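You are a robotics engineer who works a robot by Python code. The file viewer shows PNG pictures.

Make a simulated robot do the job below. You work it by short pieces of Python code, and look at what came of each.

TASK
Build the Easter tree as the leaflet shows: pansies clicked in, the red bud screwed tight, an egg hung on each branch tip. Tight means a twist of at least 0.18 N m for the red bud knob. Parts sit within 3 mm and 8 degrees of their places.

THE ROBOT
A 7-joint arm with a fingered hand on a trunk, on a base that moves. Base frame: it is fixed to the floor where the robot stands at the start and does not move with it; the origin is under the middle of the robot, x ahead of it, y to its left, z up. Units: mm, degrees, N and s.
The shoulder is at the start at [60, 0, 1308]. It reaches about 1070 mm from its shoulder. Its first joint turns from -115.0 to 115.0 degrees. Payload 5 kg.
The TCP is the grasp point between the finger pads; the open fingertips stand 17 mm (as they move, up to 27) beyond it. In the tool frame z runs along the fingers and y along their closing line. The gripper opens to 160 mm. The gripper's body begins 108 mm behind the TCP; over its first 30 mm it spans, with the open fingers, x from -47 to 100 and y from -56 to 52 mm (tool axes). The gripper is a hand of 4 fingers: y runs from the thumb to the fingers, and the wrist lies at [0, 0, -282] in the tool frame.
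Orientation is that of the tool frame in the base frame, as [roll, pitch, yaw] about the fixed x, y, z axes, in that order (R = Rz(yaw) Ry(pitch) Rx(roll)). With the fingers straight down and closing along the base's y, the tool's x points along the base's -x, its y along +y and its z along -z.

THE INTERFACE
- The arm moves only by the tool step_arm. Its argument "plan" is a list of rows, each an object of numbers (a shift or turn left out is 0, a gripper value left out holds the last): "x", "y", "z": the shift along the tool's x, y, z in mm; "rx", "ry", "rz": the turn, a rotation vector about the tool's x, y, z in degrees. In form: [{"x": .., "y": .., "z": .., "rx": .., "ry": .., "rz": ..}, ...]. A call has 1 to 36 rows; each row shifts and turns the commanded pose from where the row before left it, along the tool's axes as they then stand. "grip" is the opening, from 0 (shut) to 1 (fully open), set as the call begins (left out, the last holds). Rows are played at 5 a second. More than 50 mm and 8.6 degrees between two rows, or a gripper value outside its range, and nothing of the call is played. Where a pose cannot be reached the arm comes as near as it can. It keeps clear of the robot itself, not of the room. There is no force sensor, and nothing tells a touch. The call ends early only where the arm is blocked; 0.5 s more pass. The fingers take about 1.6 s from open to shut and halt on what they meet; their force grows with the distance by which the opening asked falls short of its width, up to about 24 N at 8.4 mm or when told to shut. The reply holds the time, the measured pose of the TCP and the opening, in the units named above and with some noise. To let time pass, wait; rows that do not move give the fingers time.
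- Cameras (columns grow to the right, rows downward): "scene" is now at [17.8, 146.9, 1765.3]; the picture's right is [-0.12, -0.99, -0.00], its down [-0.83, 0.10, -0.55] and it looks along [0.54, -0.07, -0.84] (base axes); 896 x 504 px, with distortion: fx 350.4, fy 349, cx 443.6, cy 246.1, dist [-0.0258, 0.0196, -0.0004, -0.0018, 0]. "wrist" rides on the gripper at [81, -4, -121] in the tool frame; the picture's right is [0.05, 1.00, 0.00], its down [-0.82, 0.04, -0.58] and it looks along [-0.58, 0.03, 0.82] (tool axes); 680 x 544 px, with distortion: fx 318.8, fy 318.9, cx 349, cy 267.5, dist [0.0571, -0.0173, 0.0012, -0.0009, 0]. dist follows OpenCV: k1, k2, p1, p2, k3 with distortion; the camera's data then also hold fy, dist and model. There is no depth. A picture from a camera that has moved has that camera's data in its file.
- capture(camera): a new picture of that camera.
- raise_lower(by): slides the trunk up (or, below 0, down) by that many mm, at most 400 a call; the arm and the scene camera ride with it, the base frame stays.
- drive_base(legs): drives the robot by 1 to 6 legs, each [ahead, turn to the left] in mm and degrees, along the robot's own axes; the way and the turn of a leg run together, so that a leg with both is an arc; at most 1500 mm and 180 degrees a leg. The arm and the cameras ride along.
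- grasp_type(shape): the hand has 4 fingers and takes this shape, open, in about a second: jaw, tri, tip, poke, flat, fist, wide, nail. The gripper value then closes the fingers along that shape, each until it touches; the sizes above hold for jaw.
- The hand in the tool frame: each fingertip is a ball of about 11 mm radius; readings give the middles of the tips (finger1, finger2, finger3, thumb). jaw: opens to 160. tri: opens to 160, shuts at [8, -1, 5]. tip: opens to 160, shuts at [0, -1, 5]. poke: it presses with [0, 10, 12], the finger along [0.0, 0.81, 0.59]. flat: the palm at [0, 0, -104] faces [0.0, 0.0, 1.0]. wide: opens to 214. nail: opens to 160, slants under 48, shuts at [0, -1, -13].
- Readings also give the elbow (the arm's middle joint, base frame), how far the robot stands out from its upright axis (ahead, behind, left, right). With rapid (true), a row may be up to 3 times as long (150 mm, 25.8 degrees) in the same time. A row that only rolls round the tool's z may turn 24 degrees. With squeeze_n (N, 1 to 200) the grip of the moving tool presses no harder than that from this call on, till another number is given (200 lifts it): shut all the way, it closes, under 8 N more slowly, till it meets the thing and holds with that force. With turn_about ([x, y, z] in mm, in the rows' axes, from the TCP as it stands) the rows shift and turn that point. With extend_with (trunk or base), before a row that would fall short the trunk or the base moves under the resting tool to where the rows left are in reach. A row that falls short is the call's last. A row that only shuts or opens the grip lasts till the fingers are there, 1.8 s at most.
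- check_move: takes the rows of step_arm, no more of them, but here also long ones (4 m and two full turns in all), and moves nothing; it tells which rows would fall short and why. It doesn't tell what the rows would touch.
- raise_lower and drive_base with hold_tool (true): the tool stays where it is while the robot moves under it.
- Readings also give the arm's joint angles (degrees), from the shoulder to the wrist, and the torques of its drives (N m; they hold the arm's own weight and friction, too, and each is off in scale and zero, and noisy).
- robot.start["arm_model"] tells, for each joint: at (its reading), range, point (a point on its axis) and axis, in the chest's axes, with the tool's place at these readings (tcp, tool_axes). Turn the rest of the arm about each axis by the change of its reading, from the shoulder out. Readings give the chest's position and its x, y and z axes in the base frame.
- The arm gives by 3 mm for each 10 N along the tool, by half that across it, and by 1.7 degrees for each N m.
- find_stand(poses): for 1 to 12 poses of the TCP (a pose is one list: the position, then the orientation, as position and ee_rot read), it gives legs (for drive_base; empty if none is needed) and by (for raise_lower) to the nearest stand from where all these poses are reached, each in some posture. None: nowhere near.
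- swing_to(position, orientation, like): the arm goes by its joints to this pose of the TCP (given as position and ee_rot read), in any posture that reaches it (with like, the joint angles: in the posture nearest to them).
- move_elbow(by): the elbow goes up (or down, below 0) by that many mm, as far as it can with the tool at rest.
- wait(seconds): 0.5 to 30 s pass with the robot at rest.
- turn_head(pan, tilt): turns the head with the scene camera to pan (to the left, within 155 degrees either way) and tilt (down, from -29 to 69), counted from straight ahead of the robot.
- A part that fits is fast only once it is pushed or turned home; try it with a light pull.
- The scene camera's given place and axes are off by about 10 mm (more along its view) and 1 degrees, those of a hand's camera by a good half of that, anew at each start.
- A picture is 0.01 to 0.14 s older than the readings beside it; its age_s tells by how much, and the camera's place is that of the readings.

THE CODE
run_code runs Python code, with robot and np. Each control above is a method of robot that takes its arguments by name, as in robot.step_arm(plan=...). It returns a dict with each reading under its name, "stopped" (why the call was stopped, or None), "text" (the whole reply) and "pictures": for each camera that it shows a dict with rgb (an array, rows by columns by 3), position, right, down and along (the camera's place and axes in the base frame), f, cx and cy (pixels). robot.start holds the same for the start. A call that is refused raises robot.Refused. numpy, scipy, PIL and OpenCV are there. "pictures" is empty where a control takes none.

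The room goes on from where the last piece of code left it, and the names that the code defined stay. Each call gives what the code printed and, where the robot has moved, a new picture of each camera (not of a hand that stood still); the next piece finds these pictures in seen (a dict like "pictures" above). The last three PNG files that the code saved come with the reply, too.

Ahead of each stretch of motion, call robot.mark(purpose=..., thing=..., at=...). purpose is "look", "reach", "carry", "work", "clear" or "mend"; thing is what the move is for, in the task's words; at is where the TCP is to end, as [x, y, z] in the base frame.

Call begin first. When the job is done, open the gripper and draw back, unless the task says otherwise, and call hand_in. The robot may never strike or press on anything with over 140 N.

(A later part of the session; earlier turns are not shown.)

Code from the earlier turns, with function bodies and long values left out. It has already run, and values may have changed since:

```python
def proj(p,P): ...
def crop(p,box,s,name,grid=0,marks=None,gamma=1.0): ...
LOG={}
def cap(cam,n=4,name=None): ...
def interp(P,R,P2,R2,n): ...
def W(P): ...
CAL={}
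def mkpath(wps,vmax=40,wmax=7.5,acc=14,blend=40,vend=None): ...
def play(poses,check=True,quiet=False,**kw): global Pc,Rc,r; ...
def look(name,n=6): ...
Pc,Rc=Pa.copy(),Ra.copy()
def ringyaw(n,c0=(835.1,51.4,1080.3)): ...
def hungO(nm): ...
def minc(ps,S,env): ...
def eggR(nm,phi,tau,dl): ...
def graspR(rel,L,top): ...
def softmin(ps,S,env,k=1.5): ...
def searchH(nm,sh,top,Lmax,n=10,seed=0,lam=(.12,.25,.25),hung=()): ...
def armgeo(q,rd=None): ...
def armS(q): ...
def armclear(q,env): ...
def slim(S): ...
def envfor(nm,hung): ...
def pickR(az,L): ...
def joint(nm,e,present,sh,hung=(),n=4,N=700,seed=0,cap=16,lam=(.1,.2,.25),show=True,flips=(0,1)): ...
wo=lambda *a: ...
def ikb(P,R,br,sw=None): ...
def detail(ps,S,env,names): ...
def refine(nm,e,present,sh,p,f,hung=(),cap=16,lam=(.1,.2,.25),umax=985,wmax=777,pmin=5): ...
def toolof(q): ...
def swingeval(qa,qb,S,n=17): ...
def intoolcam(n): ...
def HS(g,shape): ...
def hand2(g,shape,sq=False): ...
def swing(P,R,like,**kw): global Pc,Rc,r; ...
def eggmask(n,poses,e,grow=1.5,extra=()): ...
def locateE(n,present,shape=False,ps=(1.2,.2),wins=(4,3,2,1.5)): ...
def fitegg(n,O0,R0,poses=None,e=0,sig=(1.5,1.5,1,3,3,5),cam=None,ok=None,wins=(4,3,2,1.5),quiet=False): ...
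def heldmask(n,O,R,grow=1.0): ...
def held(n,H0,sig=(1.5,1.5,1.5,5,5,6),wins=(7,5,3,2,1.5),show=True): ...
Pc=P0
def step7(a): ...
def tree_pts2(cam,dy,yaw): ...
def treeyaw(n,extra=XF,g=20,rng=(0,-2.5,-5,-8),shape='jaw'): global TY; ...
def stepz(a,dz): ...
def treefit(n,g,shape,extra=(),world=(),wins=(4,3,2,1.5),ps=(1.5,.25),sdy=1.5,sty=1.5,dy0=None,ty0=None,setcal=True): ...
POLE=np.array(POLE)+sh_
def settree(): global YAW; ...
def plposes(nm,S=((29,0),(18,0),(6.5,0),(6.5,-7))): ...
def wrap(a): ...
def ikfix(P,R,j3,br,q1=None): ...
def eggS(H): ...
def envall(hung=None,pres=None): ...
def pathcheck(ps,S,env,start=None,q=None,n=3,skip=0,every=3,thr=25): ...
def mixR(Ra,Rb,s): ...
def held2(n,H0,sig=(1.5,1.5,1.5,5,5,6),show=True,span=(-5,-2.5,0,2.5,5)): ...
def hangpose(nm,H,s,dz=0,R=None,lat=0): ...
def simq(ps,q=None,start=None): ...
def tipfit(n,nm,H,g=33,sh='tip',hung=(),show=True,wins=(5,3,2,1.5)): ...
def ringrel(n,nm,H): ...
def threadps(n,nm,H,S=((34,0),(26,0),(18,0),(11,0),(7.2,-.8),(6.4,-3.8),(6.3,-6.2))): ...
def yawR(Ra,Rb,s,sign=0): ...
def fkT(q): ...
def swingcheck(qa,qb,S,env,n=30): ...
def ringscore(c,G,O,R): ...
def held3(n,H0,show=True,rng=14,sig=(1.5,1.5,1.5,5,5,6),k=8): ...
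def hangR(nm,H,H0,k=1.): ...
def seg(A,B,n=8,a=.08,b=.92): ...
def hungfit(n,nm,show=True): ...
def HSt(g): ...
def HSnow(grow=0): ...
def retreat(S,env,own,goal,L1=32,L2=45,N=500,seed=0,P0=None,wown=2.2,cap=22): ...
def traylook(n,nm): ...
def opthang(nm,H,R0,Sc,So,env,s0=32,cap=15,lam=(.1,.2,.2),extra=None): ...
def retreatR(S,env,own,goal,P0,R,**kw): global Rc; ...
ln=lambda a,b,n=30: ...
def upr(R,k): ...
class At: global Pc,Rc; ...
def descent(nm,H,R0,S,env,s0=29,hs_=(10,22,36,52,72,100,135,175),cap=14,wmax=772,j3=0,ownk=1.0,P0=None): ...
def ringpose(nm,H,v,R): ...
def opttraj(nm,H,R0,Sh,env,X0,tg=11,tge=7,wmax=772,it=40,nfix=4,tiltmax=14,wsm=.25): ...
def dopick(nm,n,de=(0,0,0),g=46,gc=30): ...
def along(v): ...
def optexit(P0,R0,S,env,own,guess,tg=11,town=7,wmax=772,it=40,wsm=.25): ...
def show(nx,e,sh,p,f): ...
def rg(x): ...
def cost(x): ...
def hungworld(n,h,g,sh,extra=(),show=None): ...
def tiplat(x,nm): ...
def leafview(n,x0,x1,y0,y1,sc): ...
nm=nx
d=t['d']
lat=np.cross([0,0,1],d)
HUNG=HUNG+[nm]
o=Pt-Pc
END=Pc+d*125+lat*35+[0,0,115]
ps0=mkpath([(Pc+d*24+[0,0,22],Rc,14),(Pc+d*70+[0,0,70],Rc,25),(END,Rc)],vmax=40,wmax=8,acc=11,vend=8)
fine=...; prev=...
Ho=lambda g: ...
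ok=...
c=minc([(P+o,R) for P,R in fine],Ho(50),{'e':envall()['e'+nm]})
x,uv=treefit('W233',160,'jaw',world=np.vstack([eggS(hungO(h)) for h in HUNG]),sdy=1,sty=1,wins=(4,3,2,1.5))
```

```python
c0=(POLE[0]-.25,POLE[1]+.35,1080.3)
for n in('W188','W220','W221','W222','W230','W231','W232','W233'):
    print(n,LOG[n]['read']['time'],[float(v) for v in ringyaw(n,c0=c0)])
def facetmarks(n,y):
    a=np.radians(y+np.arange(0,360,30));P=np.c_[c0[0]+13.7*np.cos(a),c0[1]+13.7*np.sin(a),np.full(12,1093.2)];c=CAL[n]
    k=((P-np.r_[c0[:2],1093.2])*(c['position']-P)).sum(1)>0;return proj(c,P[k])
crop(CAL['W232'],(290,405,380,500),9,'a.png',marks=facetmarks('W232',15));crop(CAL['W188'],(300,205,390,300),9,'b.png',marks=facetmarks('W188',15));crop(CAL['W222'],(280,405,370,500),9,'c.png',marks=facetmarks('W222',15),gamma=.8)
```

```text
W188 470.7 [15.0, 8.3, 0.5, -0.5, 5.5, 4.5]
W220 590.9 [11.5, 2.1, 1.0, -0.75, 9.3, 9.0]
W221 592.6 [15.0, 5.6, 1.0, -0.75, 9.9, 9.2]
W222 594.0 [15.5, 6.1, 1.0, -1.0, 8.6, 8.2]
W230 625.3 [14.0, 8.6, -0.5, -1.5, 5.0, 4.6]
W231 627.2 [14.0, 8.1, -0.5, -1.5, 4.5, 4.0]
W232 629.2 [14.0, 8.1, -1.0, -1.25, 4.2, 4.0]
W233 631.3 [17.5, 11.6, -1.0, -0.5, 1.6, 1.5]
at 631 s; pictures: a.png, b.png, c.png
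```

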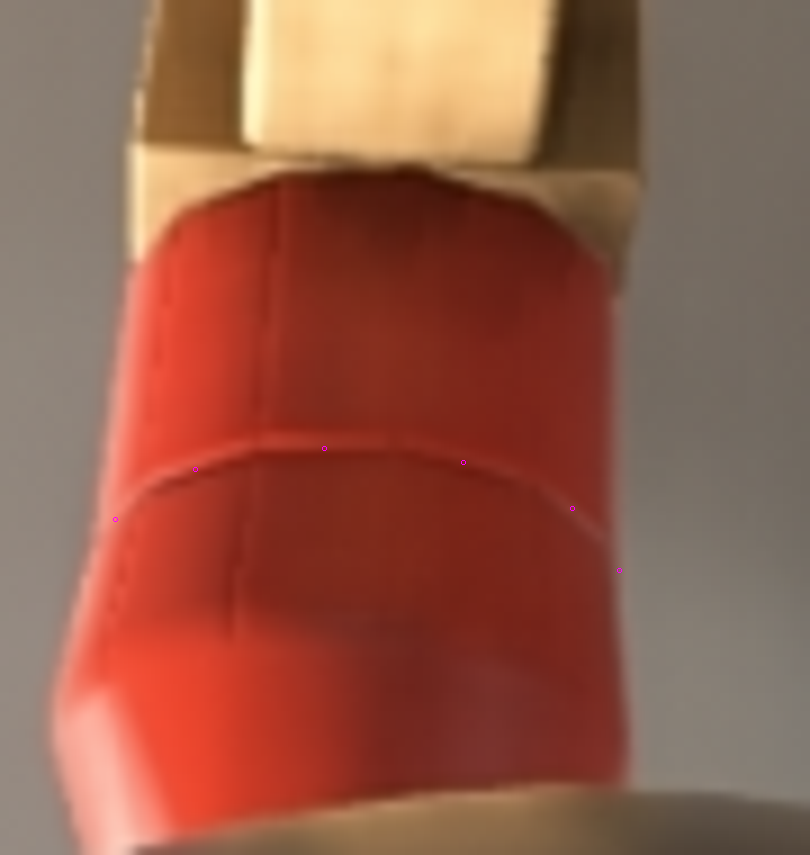

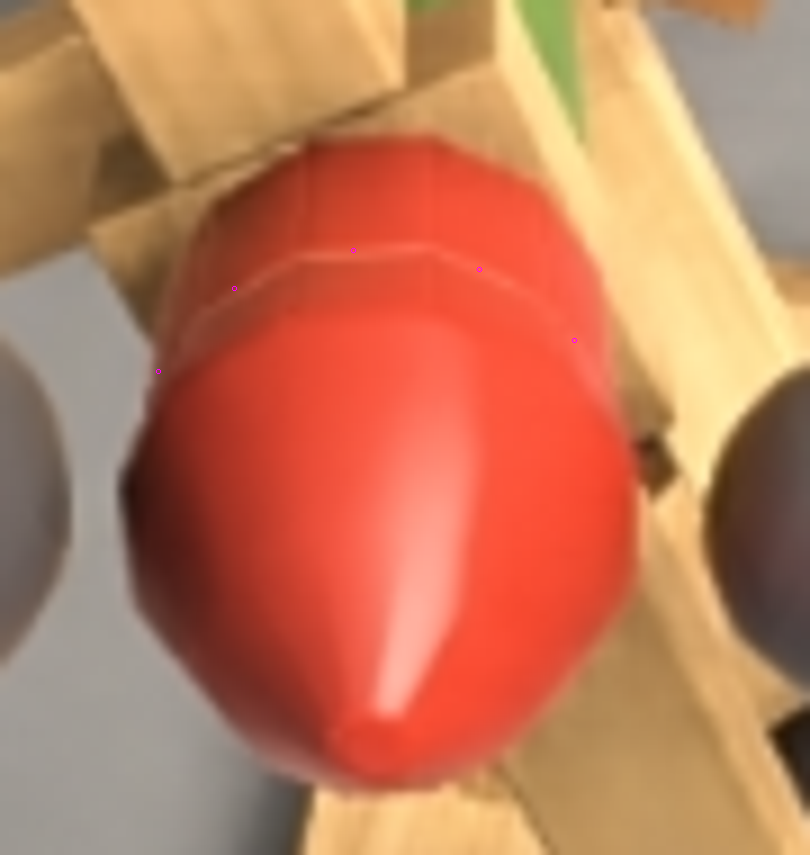

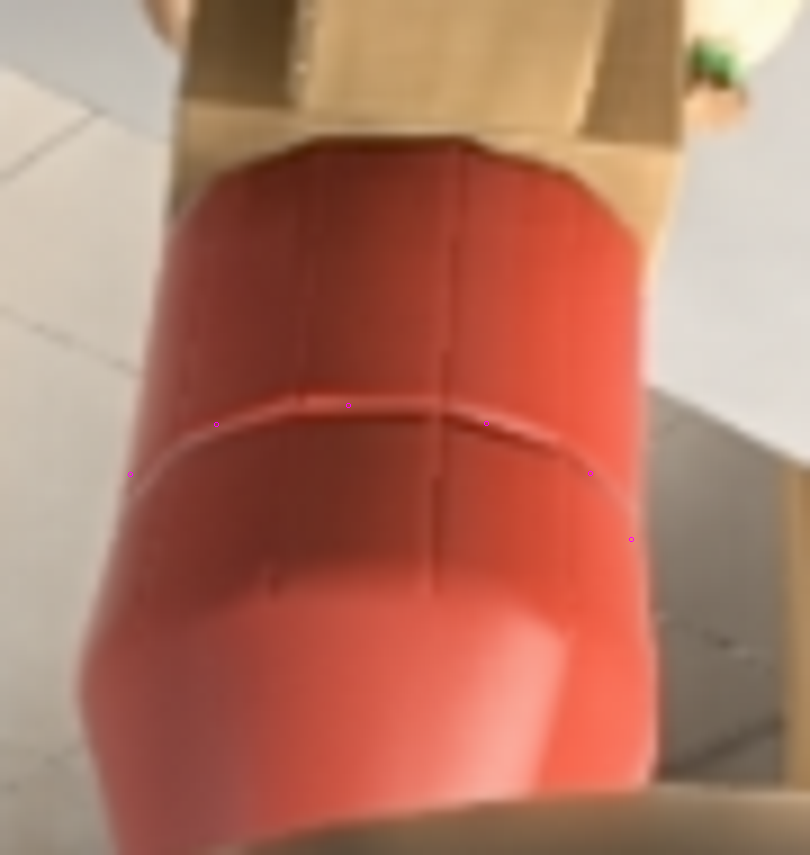

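Request:
hand_in()

```text
Handed in.
```

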